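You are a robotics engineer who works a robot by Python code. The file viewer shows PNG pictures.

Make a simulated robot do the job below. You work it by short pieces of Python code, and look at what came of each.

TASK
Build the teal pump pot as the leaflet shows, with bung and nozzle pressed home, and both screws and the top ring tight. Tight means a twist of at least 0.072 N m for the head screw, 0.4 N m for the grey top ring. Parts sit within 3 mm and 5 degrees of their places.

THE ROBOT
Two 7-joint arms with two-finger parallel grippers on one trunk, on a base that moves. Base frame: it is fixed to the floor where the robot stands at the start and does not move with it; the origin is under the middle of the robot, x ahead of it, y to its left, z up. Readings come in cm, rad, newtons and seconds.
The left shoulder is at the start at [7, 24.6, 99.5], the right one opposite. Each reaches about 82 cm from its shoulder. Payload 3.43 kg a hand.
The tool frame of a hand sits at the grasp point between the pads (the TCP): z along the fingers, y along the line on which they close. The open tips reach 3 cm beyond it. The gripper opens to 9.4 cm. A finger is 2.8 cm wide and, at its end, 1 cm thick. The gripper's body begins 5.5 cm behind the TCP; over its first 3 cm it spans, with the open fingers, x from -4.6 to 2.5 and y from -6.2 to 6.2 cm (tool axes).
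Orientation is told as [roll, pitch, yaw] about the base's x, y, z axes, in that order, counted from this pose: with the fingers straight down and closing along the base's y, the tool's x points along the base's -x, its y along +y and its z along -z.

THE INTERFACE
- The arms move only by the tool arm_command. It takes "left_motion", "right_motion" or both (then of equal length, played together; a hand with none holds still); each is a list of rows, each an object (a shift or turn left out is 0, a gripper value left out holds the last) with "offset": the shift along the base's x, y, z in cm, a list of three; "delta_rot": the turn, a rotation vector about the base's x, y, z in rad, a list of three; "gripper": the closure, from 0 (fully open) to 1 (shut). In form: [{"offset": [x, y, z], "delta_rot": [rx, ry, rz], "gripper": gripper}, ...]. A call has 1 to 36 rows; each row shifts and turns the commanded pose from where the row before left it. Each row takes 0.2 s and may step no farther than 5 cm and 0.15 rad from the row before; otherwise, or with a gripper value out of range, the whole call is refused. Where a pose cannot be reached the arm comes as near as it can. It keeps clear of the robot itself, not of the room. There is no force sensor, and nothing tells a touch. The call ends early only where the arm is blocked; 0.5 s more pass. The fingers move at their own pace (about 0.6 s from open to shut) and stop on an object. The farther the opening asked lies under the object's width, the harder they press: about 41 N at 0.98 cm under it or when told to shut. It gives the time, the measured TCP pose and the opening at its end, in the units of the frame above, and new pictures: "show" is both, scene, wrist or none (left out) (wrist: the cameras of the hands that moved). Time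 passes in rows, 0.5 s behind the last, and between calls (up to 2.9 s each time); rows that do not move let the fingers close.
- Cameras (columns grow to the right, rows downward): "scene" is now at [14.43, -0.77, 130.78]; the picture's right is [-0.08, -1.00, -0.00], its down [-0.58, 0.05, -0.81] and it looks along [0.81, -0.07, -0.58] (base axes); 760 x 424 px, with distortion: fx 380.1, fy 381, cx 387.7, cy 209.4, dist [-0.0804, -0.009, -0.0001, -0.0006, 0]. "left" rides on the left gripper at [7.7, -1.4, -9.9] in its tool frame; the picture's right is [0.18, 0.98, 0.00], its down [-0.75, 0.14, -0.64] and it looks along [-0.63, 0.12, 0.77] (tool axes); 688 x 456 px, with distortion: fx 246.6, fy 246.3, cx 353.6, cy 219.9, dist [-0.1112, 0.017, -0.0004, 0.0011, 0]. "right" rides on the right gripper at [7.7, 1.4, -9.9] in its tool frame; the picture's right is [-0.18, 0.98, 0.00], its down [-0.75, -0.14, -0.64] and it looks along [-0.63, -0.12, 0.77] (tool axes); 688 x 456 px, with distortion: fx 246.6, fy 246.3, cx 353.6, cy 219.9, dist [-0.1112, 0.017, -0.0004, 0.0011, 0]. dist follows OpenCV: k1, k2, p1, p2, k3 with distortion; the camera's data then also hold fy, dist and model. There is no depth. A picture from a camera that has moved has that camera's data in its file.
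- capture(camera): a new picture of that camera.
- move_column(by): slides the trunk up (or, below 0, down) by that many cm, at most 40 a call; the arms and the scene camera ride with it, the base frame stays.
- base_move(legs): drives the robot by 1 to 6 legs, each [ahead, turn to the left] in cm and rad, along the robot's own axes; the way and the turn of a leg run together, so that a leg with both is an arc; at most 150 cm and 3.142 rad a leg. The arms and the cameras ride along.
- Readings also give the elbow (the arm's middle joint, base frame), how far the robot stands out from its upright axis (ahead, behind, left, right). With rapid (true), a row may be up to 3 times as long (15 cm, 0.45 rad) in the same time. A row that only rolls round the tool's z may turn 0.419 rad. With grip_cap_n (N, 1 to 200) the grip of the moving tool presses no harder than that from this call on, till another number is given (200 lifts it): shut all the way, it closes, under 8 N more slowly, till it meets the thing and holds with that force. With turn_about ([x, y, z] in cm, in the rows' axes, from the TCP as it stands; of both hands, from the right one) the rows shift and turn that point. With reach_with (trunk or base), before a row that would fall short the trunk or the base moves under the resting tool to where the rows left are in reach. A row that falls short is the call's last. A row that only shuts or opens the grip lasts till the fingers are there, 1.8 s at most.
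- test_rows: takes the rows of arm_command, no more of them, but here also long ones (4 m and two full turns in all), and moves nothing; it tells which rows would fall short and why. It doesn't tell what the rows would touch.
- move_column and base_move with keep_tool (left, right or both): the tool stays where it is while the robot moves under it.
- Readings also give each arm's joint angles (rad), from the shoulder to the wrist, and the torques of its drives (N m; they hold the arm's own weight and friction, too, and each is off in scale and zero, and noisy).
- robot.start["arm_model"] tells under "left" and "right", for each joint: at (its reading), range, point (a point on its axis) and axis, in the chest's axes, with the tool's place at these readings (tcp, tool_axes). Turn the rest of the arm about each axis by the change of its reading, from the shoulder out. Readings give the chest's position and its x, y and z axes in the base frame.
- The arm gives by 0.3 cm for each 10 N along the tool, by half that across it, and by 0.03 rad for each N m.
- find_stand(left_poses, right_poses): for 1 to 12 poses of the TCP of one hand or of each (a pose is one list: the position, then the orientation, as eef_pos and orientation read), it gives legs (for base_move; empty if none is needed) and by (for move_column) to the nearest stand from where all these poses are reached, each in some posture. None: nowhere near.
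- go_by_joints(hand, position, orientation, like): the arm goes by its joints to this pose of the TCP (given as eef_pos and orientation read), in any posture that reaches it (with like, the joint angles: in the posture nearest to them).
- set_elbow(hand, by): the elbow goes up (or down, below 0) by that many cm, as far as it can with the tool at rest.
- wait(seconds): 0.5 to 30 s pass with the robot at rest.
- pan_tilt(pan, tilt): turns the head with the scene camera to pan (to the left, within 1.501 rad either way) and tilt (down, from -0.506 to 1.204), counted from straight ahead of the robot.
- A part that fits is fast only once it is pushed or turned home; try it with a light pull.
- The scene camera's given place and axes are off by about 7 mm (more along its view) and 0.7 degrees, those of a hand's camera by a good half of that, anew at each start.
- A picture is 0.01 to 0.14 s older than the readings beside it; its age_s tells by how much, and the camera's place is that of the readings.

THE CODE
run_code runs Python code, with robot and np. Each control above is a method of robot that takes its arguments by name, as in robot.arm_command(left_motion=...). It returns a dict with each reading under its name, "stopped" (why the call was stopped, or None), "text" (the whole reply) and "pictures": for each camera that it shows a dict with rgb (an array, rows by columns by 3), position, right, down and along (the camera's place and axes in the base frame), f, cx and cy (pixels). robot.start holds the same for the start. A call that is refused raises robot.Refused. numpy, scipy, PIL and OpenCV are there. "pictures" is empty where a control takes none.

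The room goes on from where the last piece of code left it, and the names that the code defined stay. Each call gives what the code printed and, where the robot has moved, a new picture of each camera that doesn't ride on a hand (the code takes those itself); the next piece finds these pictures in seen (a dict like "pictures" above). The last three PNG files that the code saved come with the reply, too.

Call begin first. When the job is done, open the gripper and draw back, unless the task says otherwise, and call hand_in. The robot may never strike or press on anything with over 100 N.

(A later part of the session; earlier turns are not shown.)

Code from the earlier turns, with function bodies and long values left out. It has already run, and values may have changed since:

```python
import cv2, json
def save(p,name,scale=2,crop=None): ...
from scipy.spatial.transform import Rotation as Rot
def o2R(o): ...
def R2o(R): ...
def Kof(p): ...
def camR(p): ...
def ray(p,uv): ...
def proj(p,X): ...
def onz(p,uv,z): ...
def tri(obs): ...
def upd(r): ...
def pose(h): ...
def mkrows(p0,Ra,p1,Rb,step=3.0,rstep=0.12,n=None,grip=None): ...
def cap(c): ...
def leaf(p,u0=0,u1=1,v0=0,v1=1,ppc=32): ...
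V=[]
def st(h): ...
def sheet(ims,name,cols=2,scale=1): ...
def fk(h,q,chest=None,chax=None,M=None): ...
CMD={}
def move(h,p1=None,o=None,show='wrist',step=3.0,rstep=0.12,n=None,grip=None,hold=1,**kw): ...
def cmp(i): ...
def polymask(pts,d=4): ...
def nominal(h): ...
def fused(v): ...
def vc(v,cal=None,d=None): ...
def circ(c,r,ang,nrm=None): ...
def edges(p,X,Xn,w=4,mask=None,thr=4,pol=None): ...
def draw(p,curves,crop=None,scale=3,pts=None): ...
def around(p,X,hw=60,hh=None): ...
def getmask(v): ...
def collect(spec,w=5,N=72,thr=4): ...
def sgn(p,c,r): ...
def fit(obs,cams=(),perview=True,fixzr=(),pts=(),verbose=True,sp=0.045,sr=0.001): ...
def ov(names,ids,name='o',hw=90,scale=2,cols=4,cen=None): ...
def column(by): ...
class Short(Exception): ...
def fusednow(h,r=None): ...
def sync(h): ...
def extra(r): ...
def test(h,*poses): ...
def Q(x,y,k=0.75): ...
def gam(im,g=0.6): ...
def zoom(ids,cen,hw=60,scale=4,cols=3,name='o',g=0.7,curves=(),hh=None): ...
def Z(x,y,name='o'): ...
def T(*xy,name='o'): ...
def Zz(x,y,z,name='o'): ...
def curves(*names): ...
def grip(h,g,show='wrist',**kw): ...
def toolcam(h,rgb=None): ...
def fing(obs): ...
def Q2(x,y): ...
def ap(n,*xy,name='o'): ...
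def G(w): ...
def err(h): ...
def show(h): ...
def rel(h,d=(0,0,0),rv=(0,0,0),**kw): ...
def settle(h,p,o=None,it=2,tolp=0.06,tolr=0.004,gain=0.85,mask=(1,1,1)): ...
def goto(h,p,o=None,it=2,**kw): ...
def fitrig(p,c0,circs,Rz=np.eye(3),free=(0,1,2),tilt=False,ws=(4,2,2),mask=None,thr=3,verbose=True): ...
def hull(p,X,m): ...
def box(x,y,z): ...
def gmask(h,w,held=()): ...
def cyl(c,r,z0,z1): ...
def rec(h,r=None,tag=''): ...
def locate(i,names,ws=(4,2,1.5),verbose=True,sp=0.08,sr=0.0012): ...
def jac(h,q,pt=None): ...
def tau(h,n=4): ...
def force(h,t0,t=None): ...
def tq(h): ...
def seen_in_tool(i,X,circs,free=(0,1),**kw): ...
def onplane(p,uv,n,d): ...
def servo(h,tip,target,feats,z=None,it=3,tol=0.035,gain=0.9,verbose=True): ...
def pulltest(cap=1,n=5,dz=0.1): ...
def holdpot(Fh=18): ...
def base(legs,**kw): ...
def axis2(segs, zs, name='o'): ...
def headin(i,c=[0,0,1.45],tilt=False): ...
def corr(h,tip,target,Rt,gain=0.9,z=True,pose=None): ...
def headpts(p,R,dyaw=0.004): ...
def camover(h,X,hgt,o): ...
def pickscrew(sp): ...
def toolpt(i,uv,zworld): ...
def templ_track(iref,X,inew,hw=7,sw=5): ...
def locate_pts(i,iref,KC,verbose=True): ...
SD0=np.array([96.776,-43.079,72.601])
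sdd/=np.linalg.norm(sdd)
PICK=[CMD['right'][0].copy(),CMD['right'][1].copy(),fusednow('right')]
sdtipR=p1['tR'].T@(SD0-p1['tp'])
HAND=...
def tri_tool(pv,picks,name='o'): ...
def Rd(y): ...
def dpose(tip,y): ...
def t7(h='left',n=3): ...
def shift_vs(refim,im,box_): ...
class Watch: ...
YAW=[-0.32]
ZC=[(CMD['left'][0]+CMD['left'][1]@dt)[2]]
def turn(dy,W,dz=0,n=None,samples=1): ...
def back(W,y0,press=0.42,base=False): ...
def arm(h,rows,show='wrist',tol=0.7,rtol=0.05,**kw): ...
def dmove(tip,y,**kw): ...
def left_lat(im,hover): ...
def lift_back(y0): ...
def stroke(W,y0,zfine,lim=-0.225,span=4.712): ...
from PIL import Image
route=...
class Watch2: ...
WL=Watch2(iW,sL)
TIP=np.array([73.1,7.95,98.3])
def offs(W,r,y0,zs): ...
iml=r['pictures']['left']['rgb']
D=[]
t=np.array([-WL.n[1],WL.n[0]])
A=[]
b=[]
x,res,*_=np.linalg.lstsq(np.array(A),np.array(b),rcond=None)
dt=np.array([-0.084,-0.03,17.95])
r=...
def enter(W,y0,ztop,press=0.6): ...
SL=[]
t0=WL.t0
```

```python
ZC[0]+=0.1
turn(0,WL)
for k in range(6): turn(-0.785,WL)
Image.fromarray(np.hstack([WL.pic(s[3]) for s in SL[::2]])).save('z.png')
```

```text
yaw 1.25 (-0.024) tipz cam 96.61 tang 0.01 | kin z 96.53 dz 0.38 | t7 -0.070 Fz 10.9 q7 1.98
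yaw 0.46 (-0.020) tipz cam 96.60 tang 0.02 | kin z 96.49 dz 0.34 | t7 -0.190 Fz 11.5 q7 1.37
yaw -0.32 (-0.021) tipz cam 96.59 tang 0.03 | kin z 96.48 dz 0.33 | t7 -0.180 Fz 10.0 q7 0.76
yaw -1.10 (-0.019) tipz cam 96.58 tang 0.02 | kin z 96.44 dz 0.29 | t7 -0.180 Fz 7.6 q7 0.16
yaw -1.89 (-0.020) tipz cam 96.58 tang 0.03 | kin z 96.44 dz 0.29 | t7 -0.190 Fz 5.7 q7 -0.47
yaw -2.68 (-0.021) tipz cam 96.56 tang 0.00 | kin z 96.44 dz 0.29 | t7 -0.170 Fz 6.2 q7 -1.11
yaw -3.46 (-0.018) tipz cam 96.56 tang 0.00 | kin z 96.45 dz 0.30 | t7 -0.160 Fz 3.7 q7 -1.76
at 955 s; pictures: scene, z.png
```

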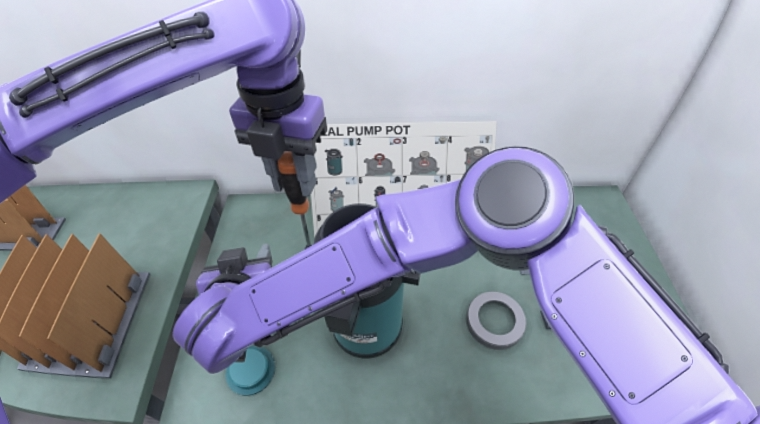

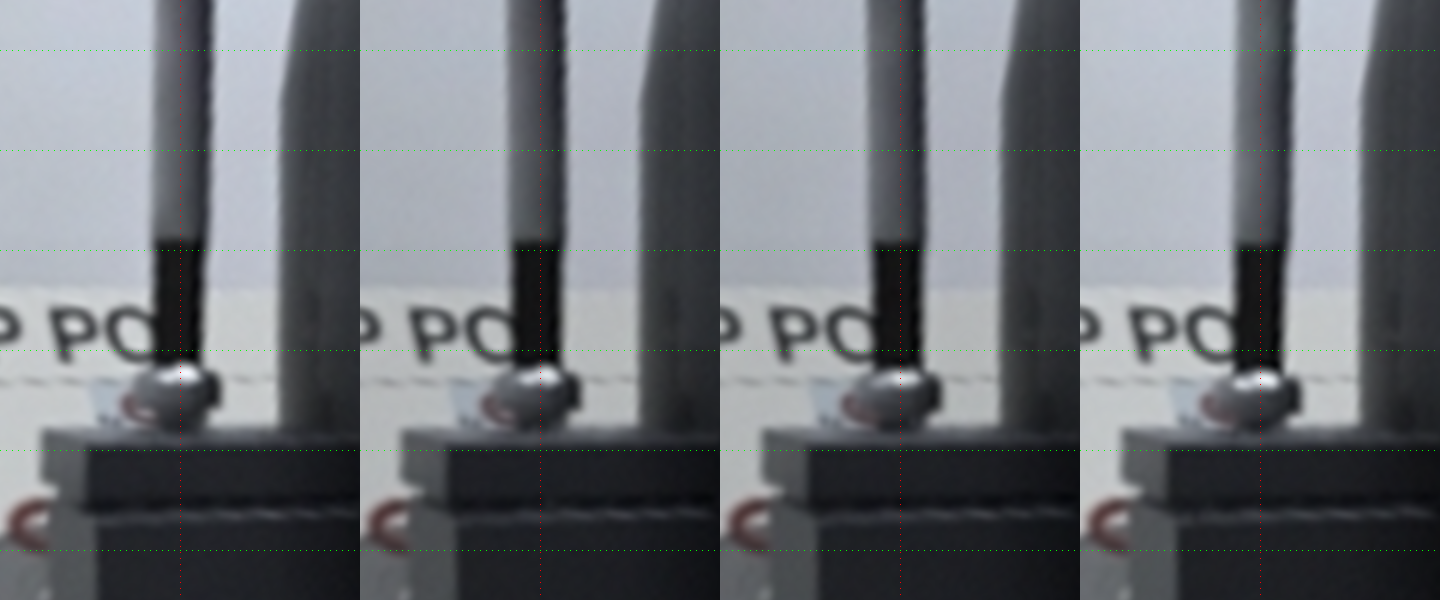

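```python
def stroke(W,y0,zfine,lim=-0.235,span=4.712):
    global t0
    lift_back(y0);enter(W,y0,SL[-1][1],press=0.5);t0=W.t0;turn(0,W)
    while YAW[0]>y0-span+0.01:
        stp_=0.785 if SL[-1][1]>zfine else 0.262
        t,z=turn(-min(stp_,YAW[0]-(y0-span)),W)
        if t<lim: return True
    return False
for k in range(3):
    if stroke(WL,1.25,96.32): print('torque up');break
Image.fromarray(np.hstack([WL.pic(s[3]) for s in SL[6::7]])).save('z.png')
```

```text
hover z 97.79 tang -0.12 lat -0.18 (bit y -0.04) area 26 d [ 0.115 -0.21 ]
  hover z 97.82 tang -0.01 lat -0.05 (bit y -0.04) area 26 d [ 0.045 -0.031]
  in? z 96.58 tang -0.03 ent [-0.135  0.253] off 0.14
yaw 1.25 (-0.018) tipz cam 96.54 tang 0.01 | kin z 96.48 dz 0.28 | t7 -0.110 Fz 11.9 q7 1.97
yaw 0.46 (-0.019) tipz cam 96.54 tang -0.01 | kin z 96.41 dz 0.21 | t7 -0.160 Fz 10.9 q7 1.36
yaw -0.32 (-0.020) tipz cam 96.52 tang 0.01 | kin z 96.48 dz 0.28 | t7 -0.160 Fz 10.3 q7 0.73
yaw -1.10 (-0.018) tipz cam 96.52 tang 0.02 | kin z 96.43 dz 0.23 | t7 -0.180 Fz 7.5 q7 0.14
yaw -1.89 (-0.018) tipz cam 96.51 tang 0.03 | kin z 96.44 dz 0.24 | t7 -0.180 Fz 5.7 q7 -0.49
yaw -2.68 (-0.021) tipz cam 96.51 tang 0.00 | kin z 96.42 dz 0.22 | t7 -0.170 Fz 5.6 q7 -1.13
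yaw -3.46 (-0.021) tipz cam 96.51 tang -0.02 | kin z 96.47 dz 0.27 | t7 -0.160 Fz 1.1 q7 -1.78
  hover z 97.78 tang 0.08 lat -0.26 (bit y -0.20) area 23 d [ 0.254 -0.062]
  hover z 97.73 tang 0.11 lat -0.10 (bit y -0.20) area 42 d [0.128 0.059]
  hover z 97.70 tang 0.03 lat -0.06 (bit y -0.20) area 24 d [0.065 0.005]
  in? z 96.51 tang -0.04 ent [-0.421  0.255] off 0.21
yaw 1.25 (-0.027) tipz cam 96.48 tang 0.01 | kin z 96.42 dz 0.20 | t7 -0.120 Fz 11.3 q7 1.97
yaw 0.46 (-0.017) tipz cam 96.48 tang -0.03 | kin z 96.41 dz 0.19 | t7 -0.160 Fz 8.5 q7 1.36
yaw -0.32 (-0.018) tipz cam 96.47 tang -0.01 | kin z 96.40 dz 0.18 | t7 -0.200 Fz 8.7 q7 0.76
yaw -1.10 (-0.020) tipz cam 96.47 tang 0.01 | kin z 96.39 dz 0.17 | t7 -0.180 Fz 6.3 q7 0.12
yaw -1.89 (-0.022) tipz cam 96.45 tang 0.00 | kin z 96.46 dz 0.23 | t7 -0.190 Fz 4.3 q7 -0.49
yaw -2.68 (-0.020) tipz cam 96.45 tang -0.04 | kin z 96.43 dz 0.21 | t7 -0.190 Fz 3.3 q7 -1.13
yaw -3.46 (-0.018) tipz cam 96.44 tang -0.04 | kin z 96.41 dz 0.19 | t7 -0.160 Fz 3.0 q7 -1.78
  hover z 97.60 tang -0.02 lat -0.16 (bit y -0.26) area 40 d [ 0.136 -0.103]
  hover z 97.61 tang -0.03 lat -0.03 (bit y -0.26) area 36 d [ 0.016 -0.035]
  in? z 96.45 tang -0.03 ent [-0.523  0.333] off 0.23
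yaw 1.25 (-0.029) tipz cam 96.42 tang 0.02 | kin z 96.33 dz 0.16 | t7 -0.140 Fz 12.9 q7 1.97
yaw 0.46 (-0.018) tipz cam 96.42 tang -0.01 | kin z 96.39 dz 0.22 | t7 -0.160 Fz 9.5 q7 1.36
yaw -0.32 (-0.020) tipz cam 96.41 tang 0.03 | kin z 96.36 dz 0.19 | t7 -0.180 Fz 9.1 q7 0.75
yaw -1.10 (-0.023) tipz cam 96.41 tang 0.01 | kin z 96.29 dz 0.12 | t7 -0.170 Fz 7.2 q7 0.13
yaw -1.89 (-0.027) tipz cam 96.38 tang -0.02 | kin z 96.33 dz 0.16 | t7 -0.170 Fz 5.0 q7 -0.50
yaw -2.68 (-0.025) tipz cam 96.38 tang -0.05 | kin z 96.34 dz 0.17 | t7 -0.170 Fz 3.6 q7 -1.14
yaw -3.46 (-0.020) tipz cam 96.38 tang -0.04 | kin z 96.28 dz 0.11 | t7 -0.160 Fz 3.4 q7 -1.78
at 1026 s; pictures: scene, z.png
```

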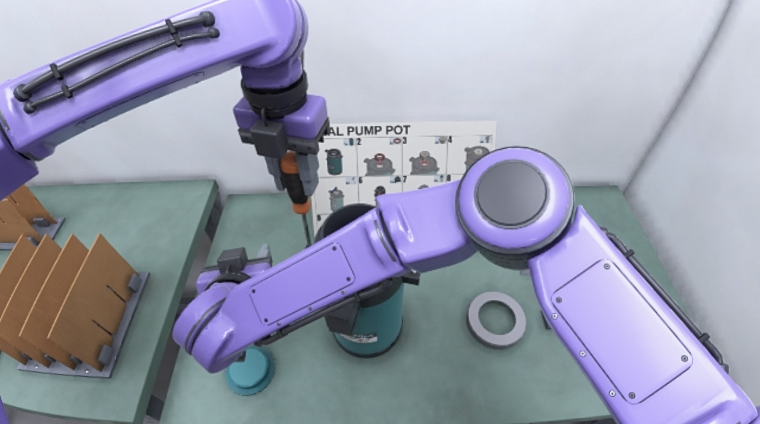

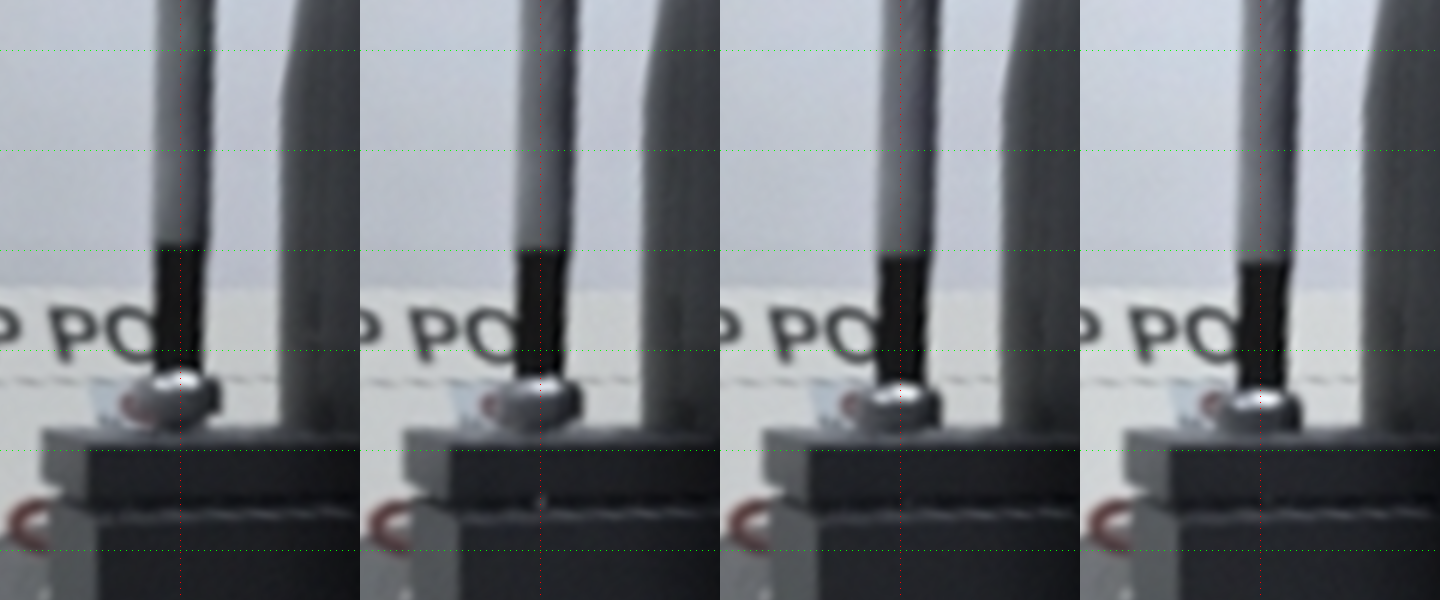

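```python
print('shift px',[tuple(np.round(shift_vs(WL.p['rgb'],s[3],WL.box),2)) for s in SL[-14:]])
dmove([*TIP[:2],ZC[0]+0.5],YAW[0],step=0.3,hold=0);dmove([*TIP[:2],ZC[0]+1.8],YAW[0],step=0.5,hold=0)
def runout(W,ys,zh,zs):
    D=[];t=np.array([-W.n[1],W.n[0]])
    for y in ys:
        r=dmove([*TIP[:2],zh],y,rstep=0.14,hold=0);z,tg=W.meas(cap('right')['rgb']);lat,yb,su,ar=left_lat(r['pictures']['left']['rgb'],z-zs)
        D.append((y,z,tg+0.01,lat,yb,tq('left')[6]));print(np.round(D[-1],3),ar,r['left_grip_width'],W.sh)
    A=[];b=[]
    for y,z,tg,lat,yb,_ in D:
        R=o2R([0,0,y])[:2,:2];A+=[np.r_[t,t@R],np.r_[R[:,1],R[:,1]@R]];b+=[tg,lat]
    x=np.linalg.lstsq(np.array(A),np.array(b),rcond=None)[0];print(x,np.array(A)@x-b);return x,r
x,r=runout(WL,[-3.46,-2.675,-1.89,-1.105,-0.32,0.465,1.25],98.0,96.65)
im=r['pictures']['left']['rgb']
Image.fromarray(np.hstack([cv2.resize(I[80:300,280:430],None,fx=4,fy=4,interpolation=cv2.INTER_CUBIC) for I in (iml,im)])).save('z.png')
```

```text
shift px [(np.float64(0.12), np.float64(-1.0)), (np.float64(-0.12), np.float64(-0.5)), (np.float64(-0.12), np.float64(-0.62)), (np.float64(0.12), np.float64(-0.75)), (np.float64(0.0), np.float64(-0.75)), (np.float64(0.0), np.float64(-0.62)), (np.float64(0.12), np.float64(-0.75)), (np.float64(0.12), np.float64(-1.0)), (np.float64(0.0), np.float64(-0.5)), (np.float64(0.12), np.float64(-0.88)), (np.float64(0.12), np.float64(-0.88)), (np.float64(0.0), np.float64(-0.75)), (np.float64(0.0), np.float64(-0.62)), (np.float64(0.0), np.float64(-0.75))]
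[-3.46  97.76  -0.05  -0.054 -0.366 -0.11 ] 33 2.96 [0. 0.]
[-2.675 97.76  -0.35   0.135 -0.391 -0.17 ] 54 2.96 [0. 0.]
[-1.89  97.76  -0.56   0.098 -0.391 -0.11 ] 46 2.96 [0.    0.125]
[-1.105 97.73  -0.56  -0.284 -0.328 -0.12 ] 41 2.96 [ 0.    -0.125]
[-0.32  97.77  -0.32  -0.654 -0.391 -0.13 ] 37 2.96 [0.125 0.   ]
[ 0.465 97.78  -0.15  -0.802 -0.391 -0.19 ] 50 2.96 [0.125 0.   ]
[ 1.25  97.71   0.03  -0.675 -0.391 -0.12 ] 25 2.96 [ 0.    -0.125]
[ 0.24  -0.422 -0.256 -0.292] [ 0.046  0.087  0.053  0.058  0.018 -0.03  -0.037  0.017 -0.109  0.037  0.013  0.026  0.079  0.022]
at 1038 s; pictures: scene, z.png
```

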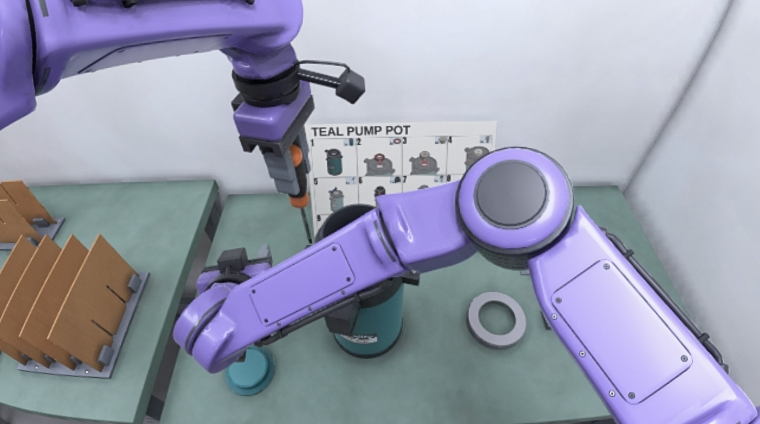

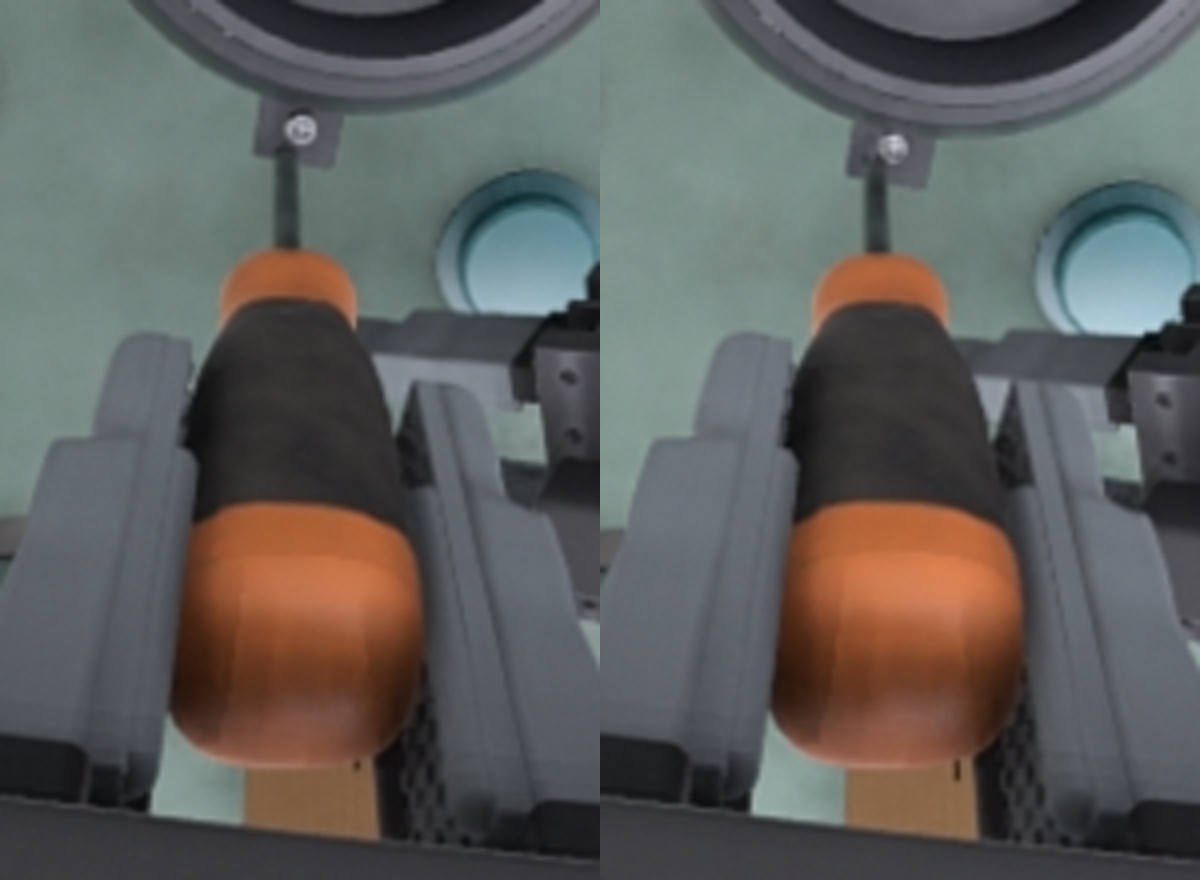

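```python
p,R=fusednow('left');print(p-CMD['left'][0],Rot.from_matrix(R@CMD['left'][1].T).as_rotvec());st('left')
TIP[:2]-=x[:2];dt[:2]+=x[2:];WL.ent=np.zeros(2);print(TIP,dt)
x,r=runout(WL,[1.25,-0.32,-1.89,-3.46],98.0,96.65)
p,R=fusednow('left');print(p-CMD['left'][0],Rot.from_matrix(R@CMD['left'][1].T).as_rotvec());st('left')
```

```text
[ 0.162 -0.021 -0.401] [-0.004  0.004 -0.022]
left [72.94, 7.8, 115.49] [-0.009, 0.006, 1.229] w 2.96 q [2.759, -0.161, 0.326, 1.525, 0.431, -1.414, 1.983] t 1038.2 [("left joints allow a turn about the tool's z of", [6.283, -0.698])]
[72.71   8.267 98.3  ] [-0.34  -0.322 17.95 ]
[ 1.25  97.84  -0.06  -0.023 -0.391 -0.09 ] 39 2.96 [0. 0.]
[-0.32  97.79   0.09  -0.038 -0.391 -0.17 ] 33 2.96 [0. 0.]
[-1.89  97.79   0.02  -0.077 -0.391 -0.15 ] 37 2.96 [0.   0.25]
[-3.46  97.8   -0.02  -0.103 -0.372 -0.15 ] 44 2.96 [-0.125  0.125]
[-0.022  0.03   0.024 -0.019] [ 0.055  0.034 -0.102  0.041  0.011  0.028  0.058  0.062]
[ 0.109 -0.12  -0.29 ] [ 0.003 -0.    -0.024]
left [73.06, 7.46, 115.68] [-0.013, -0.001, 2.8] w 2.96 q [2.051, 0.447, 1.403, 1.508, -0.475, -2.035, -1.765] t 1047.8 [("left joints allow a turn about the tool's z of", [1.92, -5.411])]
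at 1048 s; pictures: scene
```

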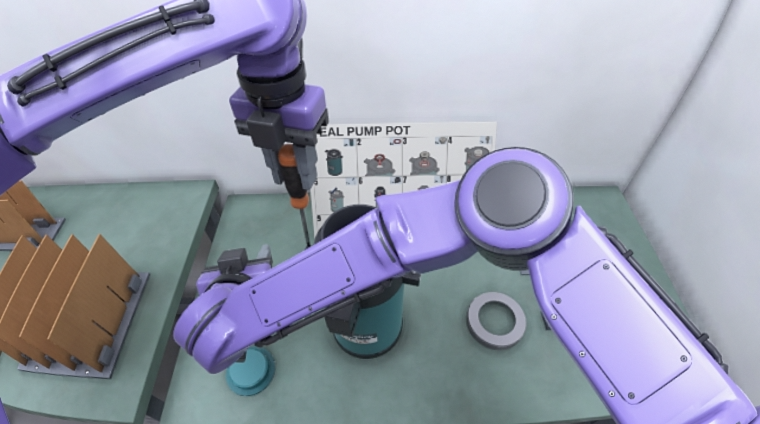

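```python
ZC[0]=96.2;YAW[0]=-3.46
def stroke(W,y0,zfine,lim=-0.235,span=4.712,lift=True):
    global t0
    if lift: lift_back(y0)
    else:
        for y in np.linspace(YAW[0],y0,3)[1:]: dmove([*TIP[:2],98.0],y,rstep=0.14,hold=0)
    enter(W,y0,SL[-1][1],press=0.5);t0=W.t0;TIP[:2]+=W.ent*0.6;W.ent*=0.4;turn(0,W)
    while YAW[0]>y0-span+0.01:
        stp_=0.785 if SL[-1][1]>zfine else 0.262
        t,z=turn(-min(stp_,YAW[0]-(y0-span)),W)
        if t<lim: return True
    return False
print(stroke(WL,1.25,96.32,lift=False))
Image.fromarray(np.hstack([WL.pic(s[3]) for s in (SL[0],SL[-1])])).save('z.png')
```

```text
hover z 97.64 tang 0.03 lat -0.03 (bit y -0.39) area 24 d [0.043 0.019]
  in? z 96.38 tang -0.03 ent [0. 0.] off 0.14
yaw 1.25 (-0.025) tipz cam 96.36 tang 0.01 | kin z 96.26 dz 0.24 | t7 -0.180 Fz 12.2 q7 1.96
yaw 0.46 (-0.020) tipz cam 96.35 tang 0.05 | kin z 96.34 dz 0.31 | t7 -0.190 Fz 9.6 q7 1.33
yaw -0.32 (-0.022) tipz cam 96.33 tang 0.08 | kin z 96.22 dz 0.20 | t7 -0.170 Fz 9.9 q7 0.73
yaw -1.10 (-0.022) tipz cam 96.33 tang 0.08 | kin z 96.27 dz 0.25 | t7 -0.160 Fz 5.6 q7 0.11
yaw -1.89 (-0.023) tipz cam 96.34 tang 0.04 | kin z 96.27 dz 0.25 | t7 -0.160 Fz 5.0 q7 -0.50
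yaw -2.68 (-0.021) tipz cam 96.33 tang 0.02 | kin z 96.25 dz 0.23 | t7 -0.200 Fz 3.4 q7 -1.15
yaw -3.46 (-0.022) tipz cam 96.31 tang 0.00 | kin z 96.20 dz 0.18 | t7 -0.190 Fz 2.3 q7 -1.80
False
at 1068 s; pictures: scene, z.png
```

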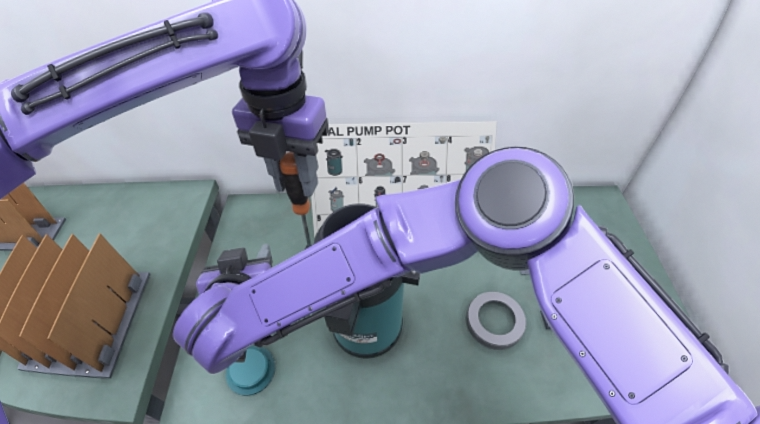

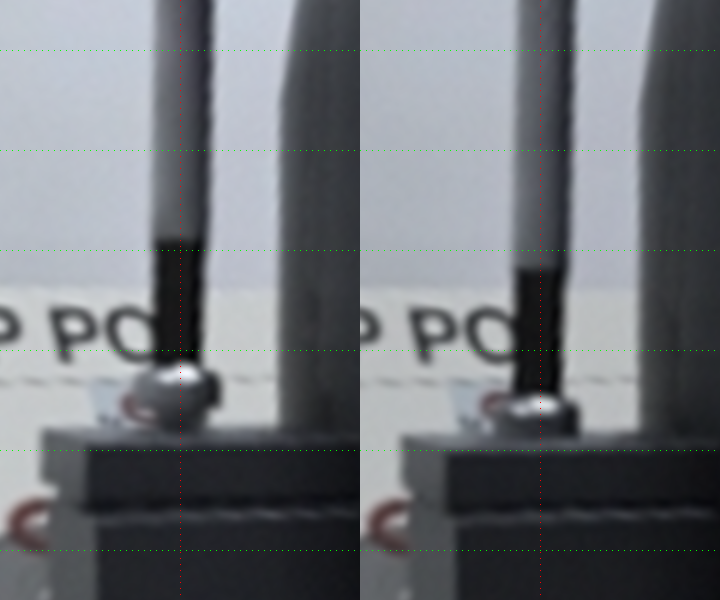

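```python
print(stroke(WL,1.25,96.40))
Image.fromarray(np.hstack([WL.pic(s[3]) for s in (SL[0],SL[-1])])).save('z.png')
```

```text
hover z 97.51 tang 0.09 lat -0.02 (bit y -0.31) area 47 d [0.054 0.084]
  hover z 97.47 tang 0.10 lat -0.03 (bit y -0.31) area 44 d [0.058 0.093]
  hover z 97.46 tang -0.09 lat -0.06 (bit y -0.31) area 20 d [ 0.022 -0.111]
  hover z 97.47 tang -0.04 lat -0.07 (bit y -0.31) area 24 d [ 0.053 -0.072]
  hover z 97.46 tang 0.04 lat 0.07 (bit y -0.31) area 24 d [-0.047  0.092]
  in? z 96.34 tang -0.02 ent [-0.105 -0.065] off 0.25
yaw 1.25 (-0.028) tipz cam 96.30 tang 0.02 | kin z 96.30 dz 0.23 | t7 -0.090 Fz 11.5 q7 1.96
yaw 0.99 (-0.019) tipz cam 96.30 tang 0.01 | kin z 96.28 dz 0.22 | t7 -0.180 Fz 12.8 q7 1.75
yaw 0.73 (-0.020) tipz cam 96.29 tang 0.02 | kin z 96.22 dz 0.15 | t7 -0.220 Fz 12.6 q7 1.54
yaw 0.46 (-0.024) tipz cam 96.29 tang 0.05 | kin z 96.22 dz 0.15 | t7 -0.210 Fz 11.9 q7 1.34
yaw 0.20 (-0.020) tipz cam 96.28 tang 0.03 | kin z 96.23 dz 0.16 | t7 -0.200 Fz 11.6 q7 1.13
yaw -0.06 (-0.021) tipz cam 96.28 tang 0.05 | kin z 96.23 dz 0.16 | t7 -0.210 Fz 11.0 q7 0.93
yaw -0.32 (-0.023) tipz cam 96.27 tang 0.08 | kin z 96.22 dz 0.15 | t7 -0.220 Fz 10.6 q7 0.72
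yaw -0.58 (-0.017) tipz cam 96.27 tang 0.08 | kin z 96.23 dz 0.17 | t7 -0.220 Fz 9.3 q7 0.53
yaw -0.85 (-0.021) tipz cam 96.27 tang 0.08 | kin z 96.23 dz 0.17 | t7 -0.220 Fz 8.4 q7 0.32
yaw -1.11 (-0.021) tipz cam 96.28 tang 0.09 | kin z 96.21 dz 0.15 | t7 -0.250 Fz 8.8 q7 0.12
True
at 1091 s; pictures: scene, z.png
```

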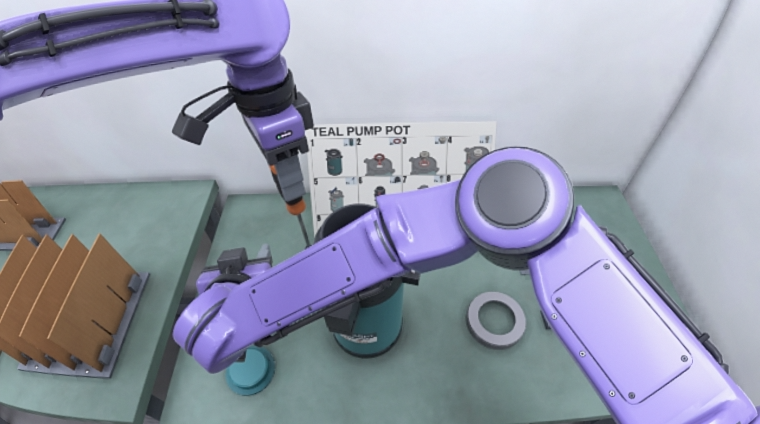

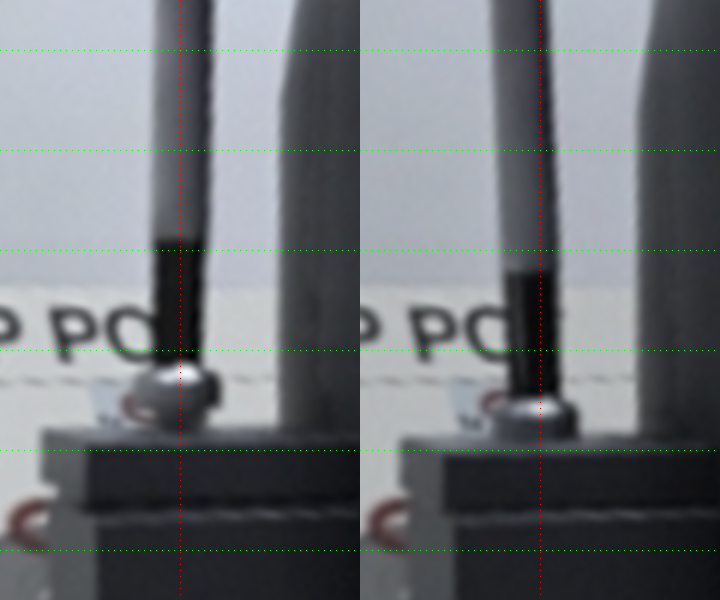

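```python
for k in range(5):
    t,z=turn(-0.262,WL)
    if t<-0.315: break
ts=[upd(robot.wait(seconds=0.5))['left_joint torques'][6] for _ in range(4)];print(ts,WL.sh)
Image.fromarray(np.hstack([WL.pic(s[3]) for s in (SL[0],SL[-1])])).save('z.png')
```

```text
yaw -1.37 (-0.021) tipz cam 96.28 tang 0.06 | kin z 96.21 dz 0.15 | t7 -0.270 Fz 8.5 q7 -0.09
yaw -1.63 (-0.020) tipz cam 96.28 tang 0.07 | kin z 96.21 dz 0.15 | t7 -0.300 Fz 6.8 q7 -0.29
yaw -1.89 (-0.022) tipz cam 96.29 tang 0.08 | kin z 96.21 dz 0.16 | t7 -0.250 Fz 6.6 q7 -0.52
yaw -2.16 (-0.016) tipz cam 96.29 tang 0.06 | kin z 96.20 dz 0.14 | t7 -0.330 Fz 5.5 q7 -0.71
[-0.31, -0.25, -0.25, -0.21] [ 0.125 -0.875]
at 1096 s; pictures: scene, z.png
```

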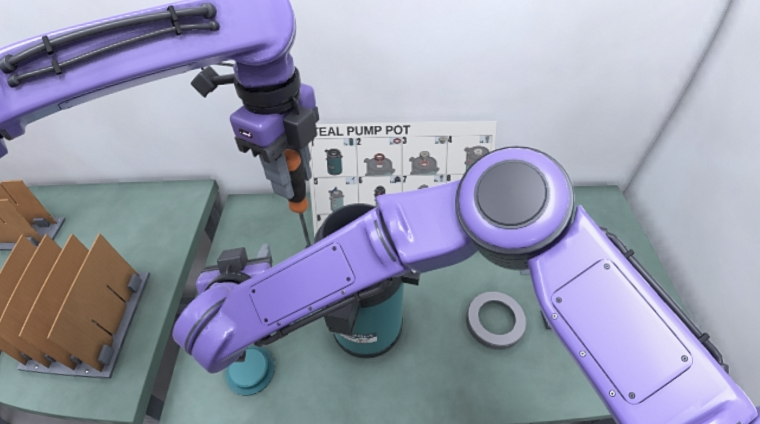

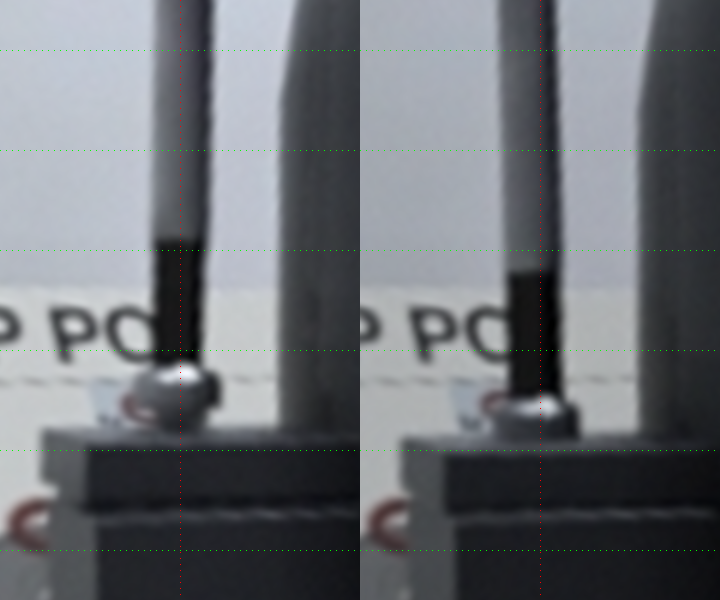

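```python
dmove([*TIP[:2],ZC[0]+0.5],YAW[0],step=0.3,hold=0);dmove([*TIP[:2],ZC[0]+2.5],YAW[0],step=0.5,hold=0)
imL=cap('right')['rgb'];print(WL.meas(imL),WL.sh);Image.fromarray(WL.pic(imL)).save('z.png')
dmove([75,10,109],-3.14,step=2.5,hold=0)
move('right',[70.5,18,101],[0,-0.85,0.2],step=2.5,hold=0)
for p,o in route[::-1]: r=move('right',p,o,step=3,hold=0)
r=move('right',[64,-30,112],[0,-0.2,0.6],step=3)
sync('left');sync('right');st('left');st('right');print(HAND,PICK,sdtipR,SD0,sdd)
```

```text
(np.float64(98.33000000000129), np.float64(0.06000000000000072)) [ 0.   -0.25]
left [75.58, 9.54, 126.72] [-0.006, -0.003, 3.114] w 2.98 q [2.246, 0.314, 1.326, 1.129, -0.131, -2.318, -1.504] t 1108.9 [("right joints allow a turn about the tool's z of", [2.094, -3.84])]
right [64.04, -30.02, 112.0] [-0.002, -0.2, 0.602] w 3.99 q [1.948, 1.417, 1.564, 2.168, -0.682, -2.012, 0.845] t 1108.9 [("right joints allow a turn about the tool's z of", [2.094, -3.84])]
{'L': [array([ 58.913, -16.917, 109.919]), array([[ 1.   ,  0.005,  0.009],
       [ 0.005, -1.   , -0.   ],
       [ 0.009,  0.   , -1.   ]]), (array([ 58.869, -16.79 , 109.785]), array([[ 1.   , -0.003,  0.013],
       [-0.003, -1.   , -0.001],
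       [ 0.013,  0.001, -1.   ]]))], 'R': [array([ 59.002, -19.169, 103.695]), array([[-0.   ,  1.   , -0.001],
       [ 0.202,  0.001,  0.979],
       [ 0.979,  0.   , -0.202]]), (array([ 59.022, -19.179, 103.612]), array([[-0.002,  1.   , -0.001],
       [ 0.196,  0.001,  0.981],
       [ 0.981,  0.002, -0.196]]))]} [array([ 95.812, -54.624,  75.582]), array([[-0.078, -0.997,  0.011],
       [-0.989,  0.079,  0.127],
       [-0.127, -0.002, -0.992]]), (array([ 95.843, -54.576,  75.585]), array([[-0.086, -0.996,  0.009],
       [-0.988,  0.086,  0.131],
       [-0.131,  0.002, -0.991]]))] [-11.015   0.      4.488] [ 96.776 -43.079  72.601] [-0.08  -0.994  0.071]
at 1109 s; pictures: scene, z.png
```

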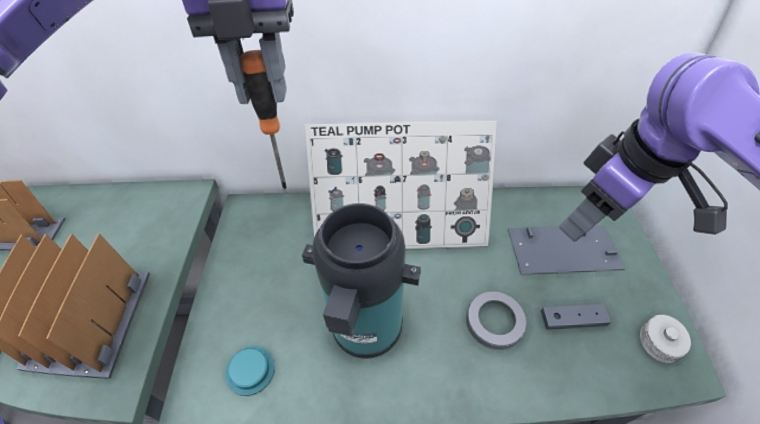

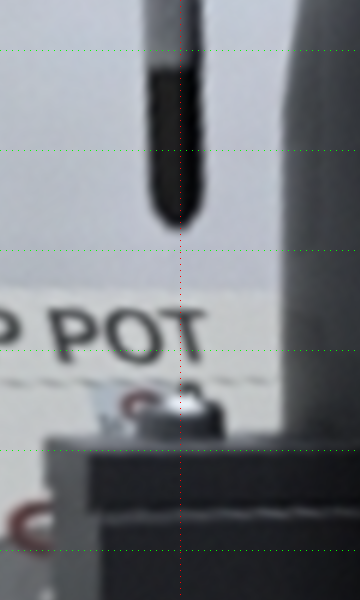

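```python
ids=[i for i,v in enumerate(V) if 'tcp' in v and np.linalg.norm(v['tcp'][:2]-[95.8,-54.6])<15];print([(i,np.round(V[i]['tcp'],1).tolist(),V[i]['w']) for i in ids])
Image.fromarray(np.vstack([np.hstack([V[i]['rgb'] for i in ids[:2]]),np.hstack([V[i]['rgb'] for i in ids[-2:]])])).save('z.png')
Rv=o2R([0,np.pi/2-0.2035,-1.57]);pH=np.array([59.0,-19.17,103.7])
test('right',([64,-36,110],[0,0,0]),([62,-32,108],[0,0.1,-1.3]),(pH+[0,-6,2],Rv),(pH,Rv))
test('left',([60,-10,126.7],[0,0,-3.14]),([58.9,-16.8,109.85],[0,0,-3.14]))
```

```text
[(40, [88.3, -52.0, 84.0], 9.4), (41, [84.3, -58.1, 83.0], 9.4), (42, [84.2, -52.1, 84.0], 9.4), (175, [89.2, -49.7, 84.0], 4.52), (176, [89.2, -49.6, 75.9], 4.52), (177, [89.2, -49.6, 75.9], 0.88), (178, [89.0, -49.7, 86.0], 0.88), (272, [95.4, -49.9, 84.1], 9.42), (273, [95.5, -57.0, 83.0], 9.42), (274, [93.0, -54.9, 84.1], 9.42), (275, [95.9, -54.5, 75.6], 5.05), (276, [95.9, -54.5, 75.6], 2.61), (277, [95.9, -54.5, 83.7], 2.61)]
11 every row is in reach
5 every row is in reach
at 1109 s; pictures: scene, z.png
```

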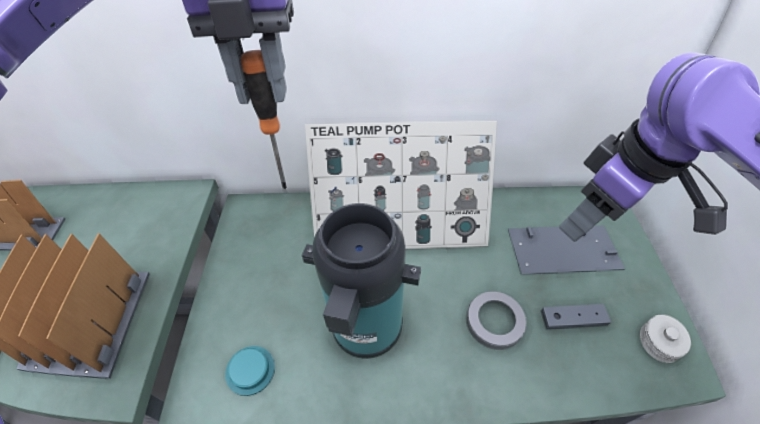

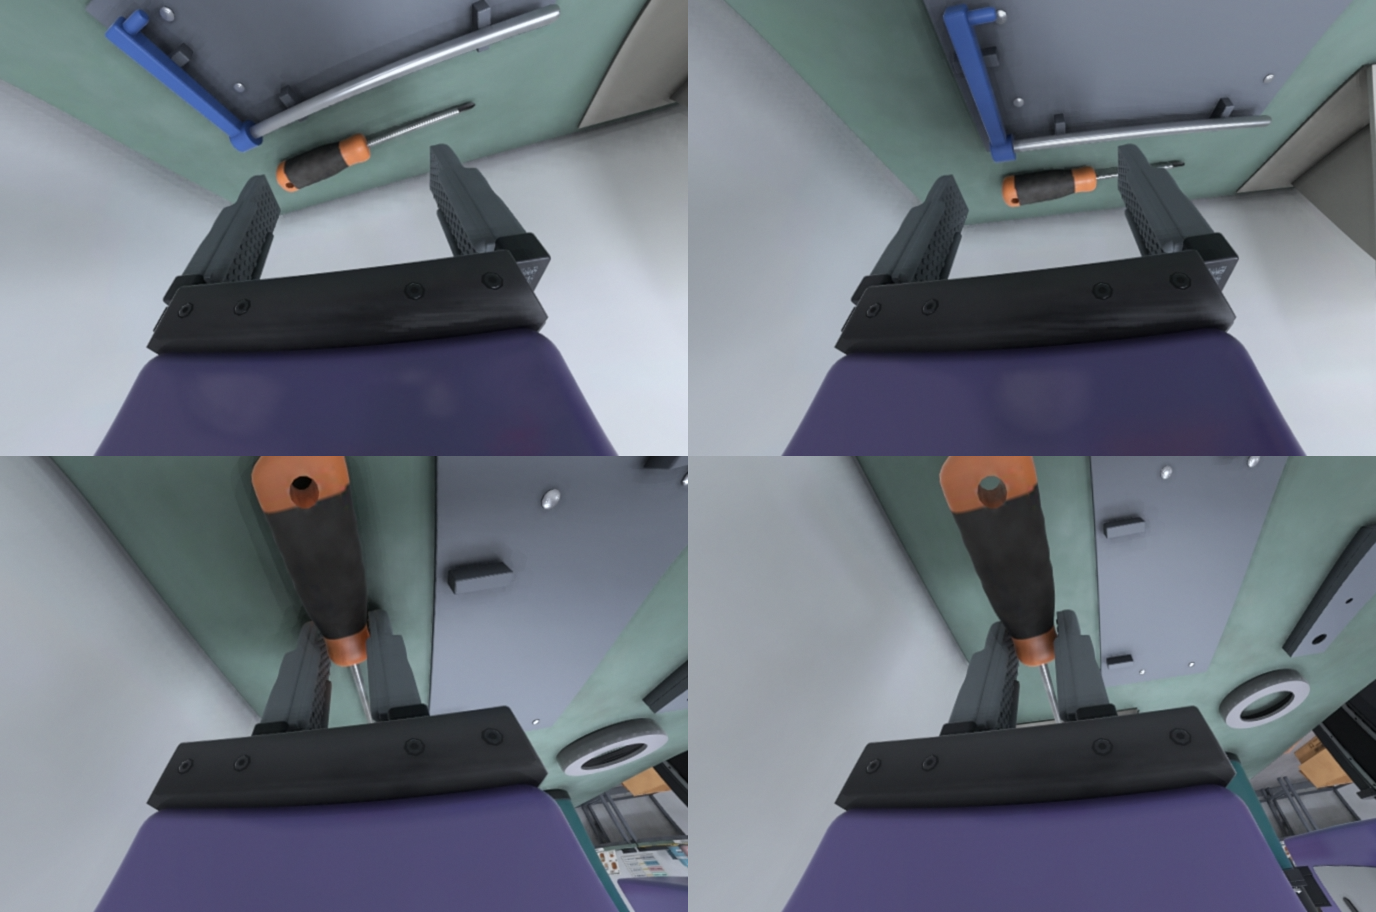

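```python
move('right',[64,-36,110],[0,0,0],grip=G(5.2),hold=0);move('right',[62,-32,108],[0,0.1,-1.3],hold=0)
move('left',[60,-10,126.7],[0,0,-3.14],hold=0);move('left',[59.1,-16.95,122],hold=0);goto('left',[59.1,-16.95,109.8],[0,0,-3.14],step=2.5)
move('right',pH+[0,-10,2],Rv,hold=0)
r=goto('right',pH+[0,-6,0.0],Rv,step=2);st('left');st('right')
r=rel('right',n=1,hold=0);i=rec('right',r)
Image.fromarray(np.hstack([V[i]['rgb'],cap('left')['rgb']])).save('z.png')
print([(i,np.round(v['tcp'],1).tolist(),v['w']) for i,v in enumerate(V) if 'tcp' in v and np.linalg.norm(v['tcp']-pH)<7])
```

```text
left [59.13, -16.79, 109.59] [0.003, 0.001, -3.137] w 2.98 q [2.203, -0.216, 1.306, 1.374, -0.387, -1.613, -1.23] t 1124.6 [("right joints allow a turn about the tool's z of", [1.222, -5.585])]
right [59.07, -25.1, 103.71] [0.015, 1.366, -1.55] w 5.19 q [1.895, 1.716, 0.944, 2.075, 0.073, -1.354, 1.773] t 1124.6 [("right joints allow a turn about the tool's z of", [1.222, -5.585])]
[(18, [61.2, -25.1, 105.0], 9.41), (278, [59.1, -19.1, 103.4], 2.61), (283, [58.8, -16.9, 109.8], 5.36), (285, [58.9, -16.8, 109.8], 3.04), (286, [58.8, -16.8, 109.8], 3.03), (287, [58.9, -16.7, 109.9], 3.03), (289, [58.9, -16.6, 109.8], 3.03), (291, [58.8, -16.6, 109.9], 3.01), (306, [59.1, -25.1, 103.7], 5.19)]
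at 1125 s; pictures: scene, z.png
```

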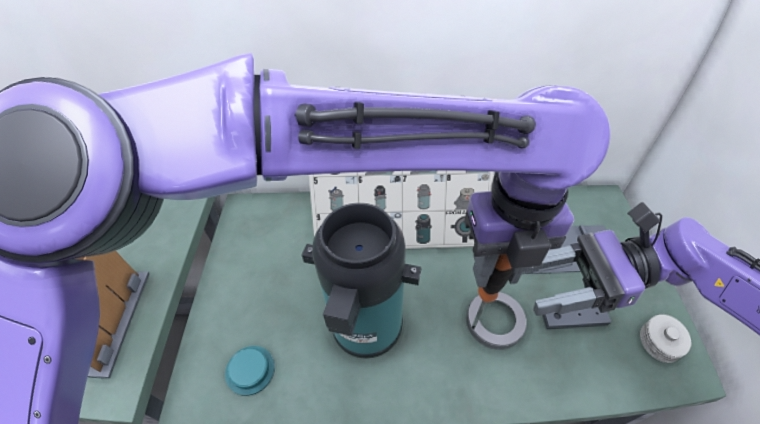

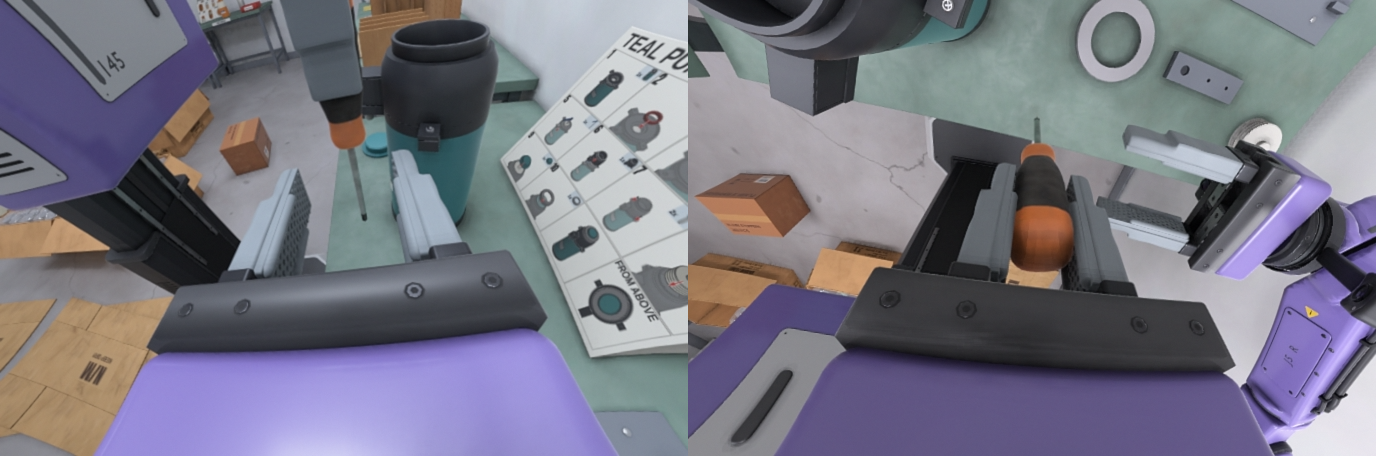

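```python
print(fusednow('left')[0])
r=goto('right',pH+[0,0.1,-0.15],Rv,step=1.5);r=rel('right',n=1,hold=0);i=rec('right',r);st('right');st('left');print(fusednow('right')[0],fusednow('left')[0])
a=np.hstack([cv2.resize(V[k]['rgb'][0:300,230:470],None,fx=3,fy=3,interpolation=cv2.INTER_CUBIC) for k in (278,i)])
Image.fromarray(a).save('z.png')
```

```text
[ 59.181 -16.77  109.733]
right [58.94, -19.16, 103.36] [0.01, 1.367, -1.561] w 5.19 q [1.892, 1.609, 0.904, 2.183, 0.028, -1.094, 1.672] t 1127.9 [("right joints allow a turn about the tool's z of", [1.222, -4.712])]
left [59.12, -16.8, 109.59] [0.003, 0.001, -3.137] w 2.98 q [2.203, -0.216, 1.306, 1.374, -0.387, -1.613, -1.23] t 1127.9 [("right joints allow a turn about the tool's z of", [1.222, -4.712])]
[ 59.049 -19.09  103.468] [ 59.19  -16.765 109.726]
at 1128 s; pictures: scene, z.png
```

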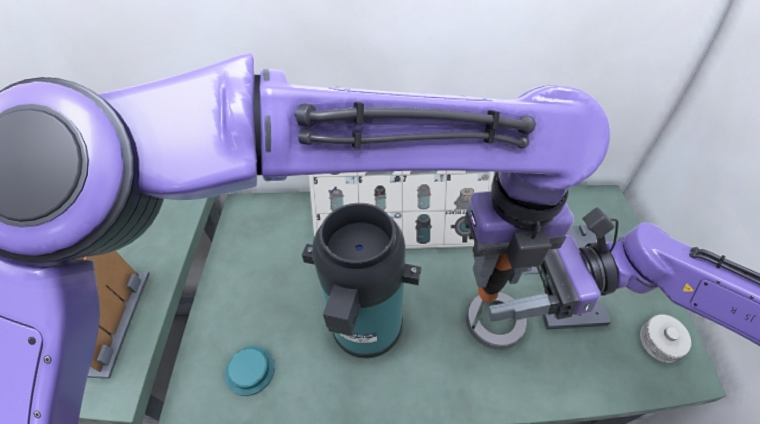

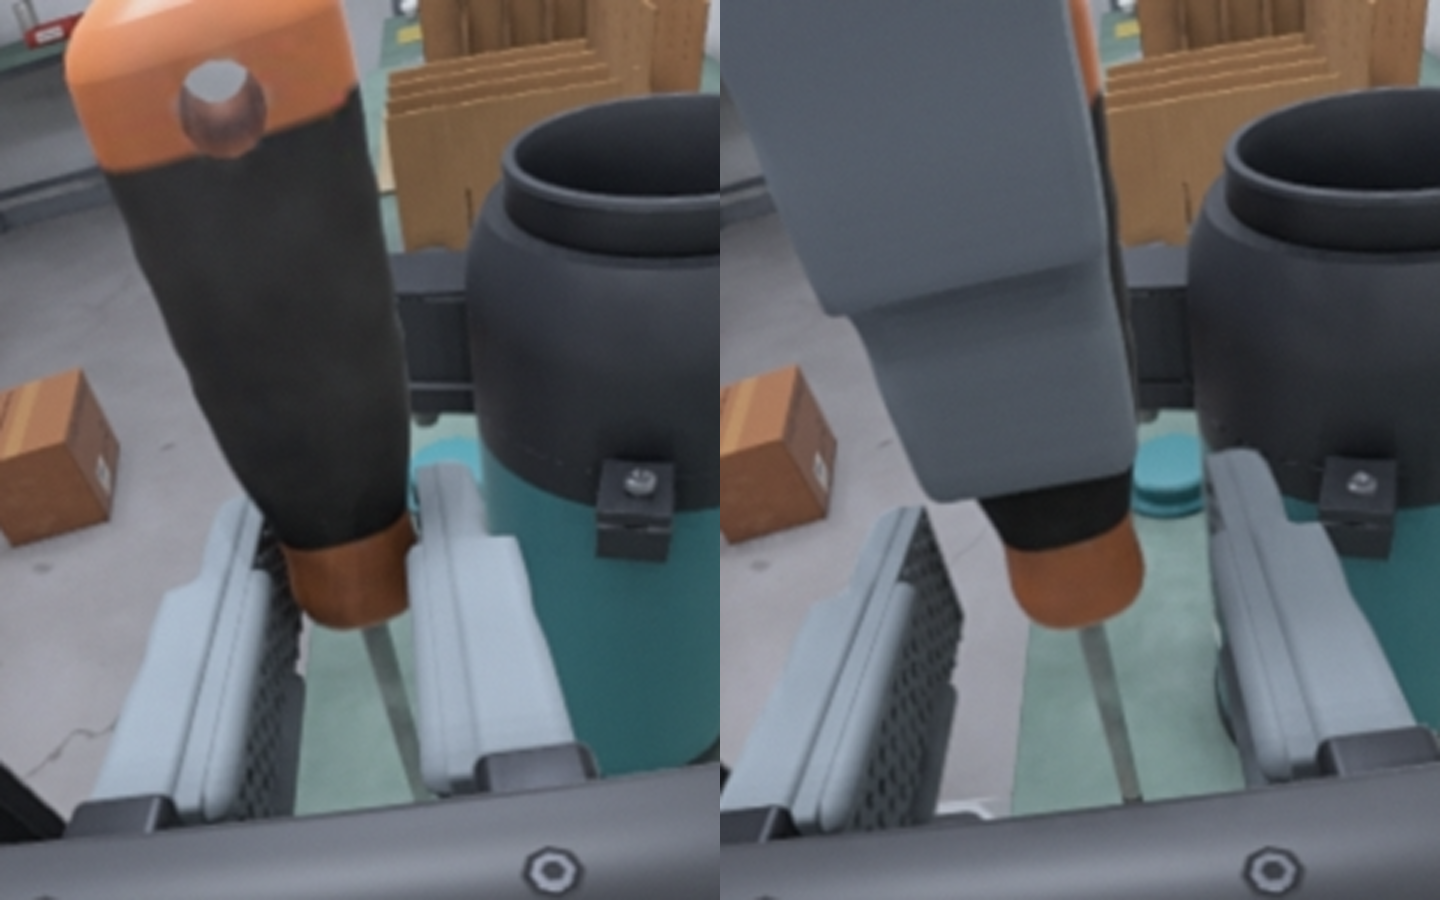

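```python
rel('right',[0.05,0.1,0])
r=arm('right',[{'gripper':G(3.3)},{'offset':[0,0,0]},{'gripper':1.0}]+[{'offset':[0,0,0]}]*4);print(r['right_grip_width'])
assert 2.3<r['right_grip_width']<2.9
r=arm('left',[{'gripper':G(5.4)}]+[{'offset':[0,0,0]}]*2);print(r['left_grip_width'],r['right_grip_width'])
move('left',[59.1,-16.9,120],step=2,hold=0)
move('left',[58,10,122],[0,0,-1.6],hold=0)
r=rel('right',n=1,hold=0);i=rec('right',r);st('right');st('left')
a=np.hstack([cv2.resize(V[k]['rgb'][0:300,230:470],None,fx=3,fy=3,interpolation=cv2.INTER_CUBIC) for k in (278,i)])
Image.fromarray(a).save('z.png')
```

```text
2.64
5.37 2.64
right [59.09, -19.03, 103.24] [-0.01, 1.369, -1.582] w 2.64 q [1.892, 1.604, 0.902, 2.182, 0.031, -1.091, 1.67] t 1136.9 [("right joints allow a turn about the tool's z of", [1.222, -5.585])]
left [58.05, 10.1, 122.0] [-0.003, 0.006, -1.593] w 5.37 q [2.728, 0.593, 1.052, 1.972, -0.077, -1.82, 0.061] t 1136.9 [("right joints allow a turn about the tool's z of", [1.222, -5.585])]
at 1137 s; pictures: scene, z.png
```

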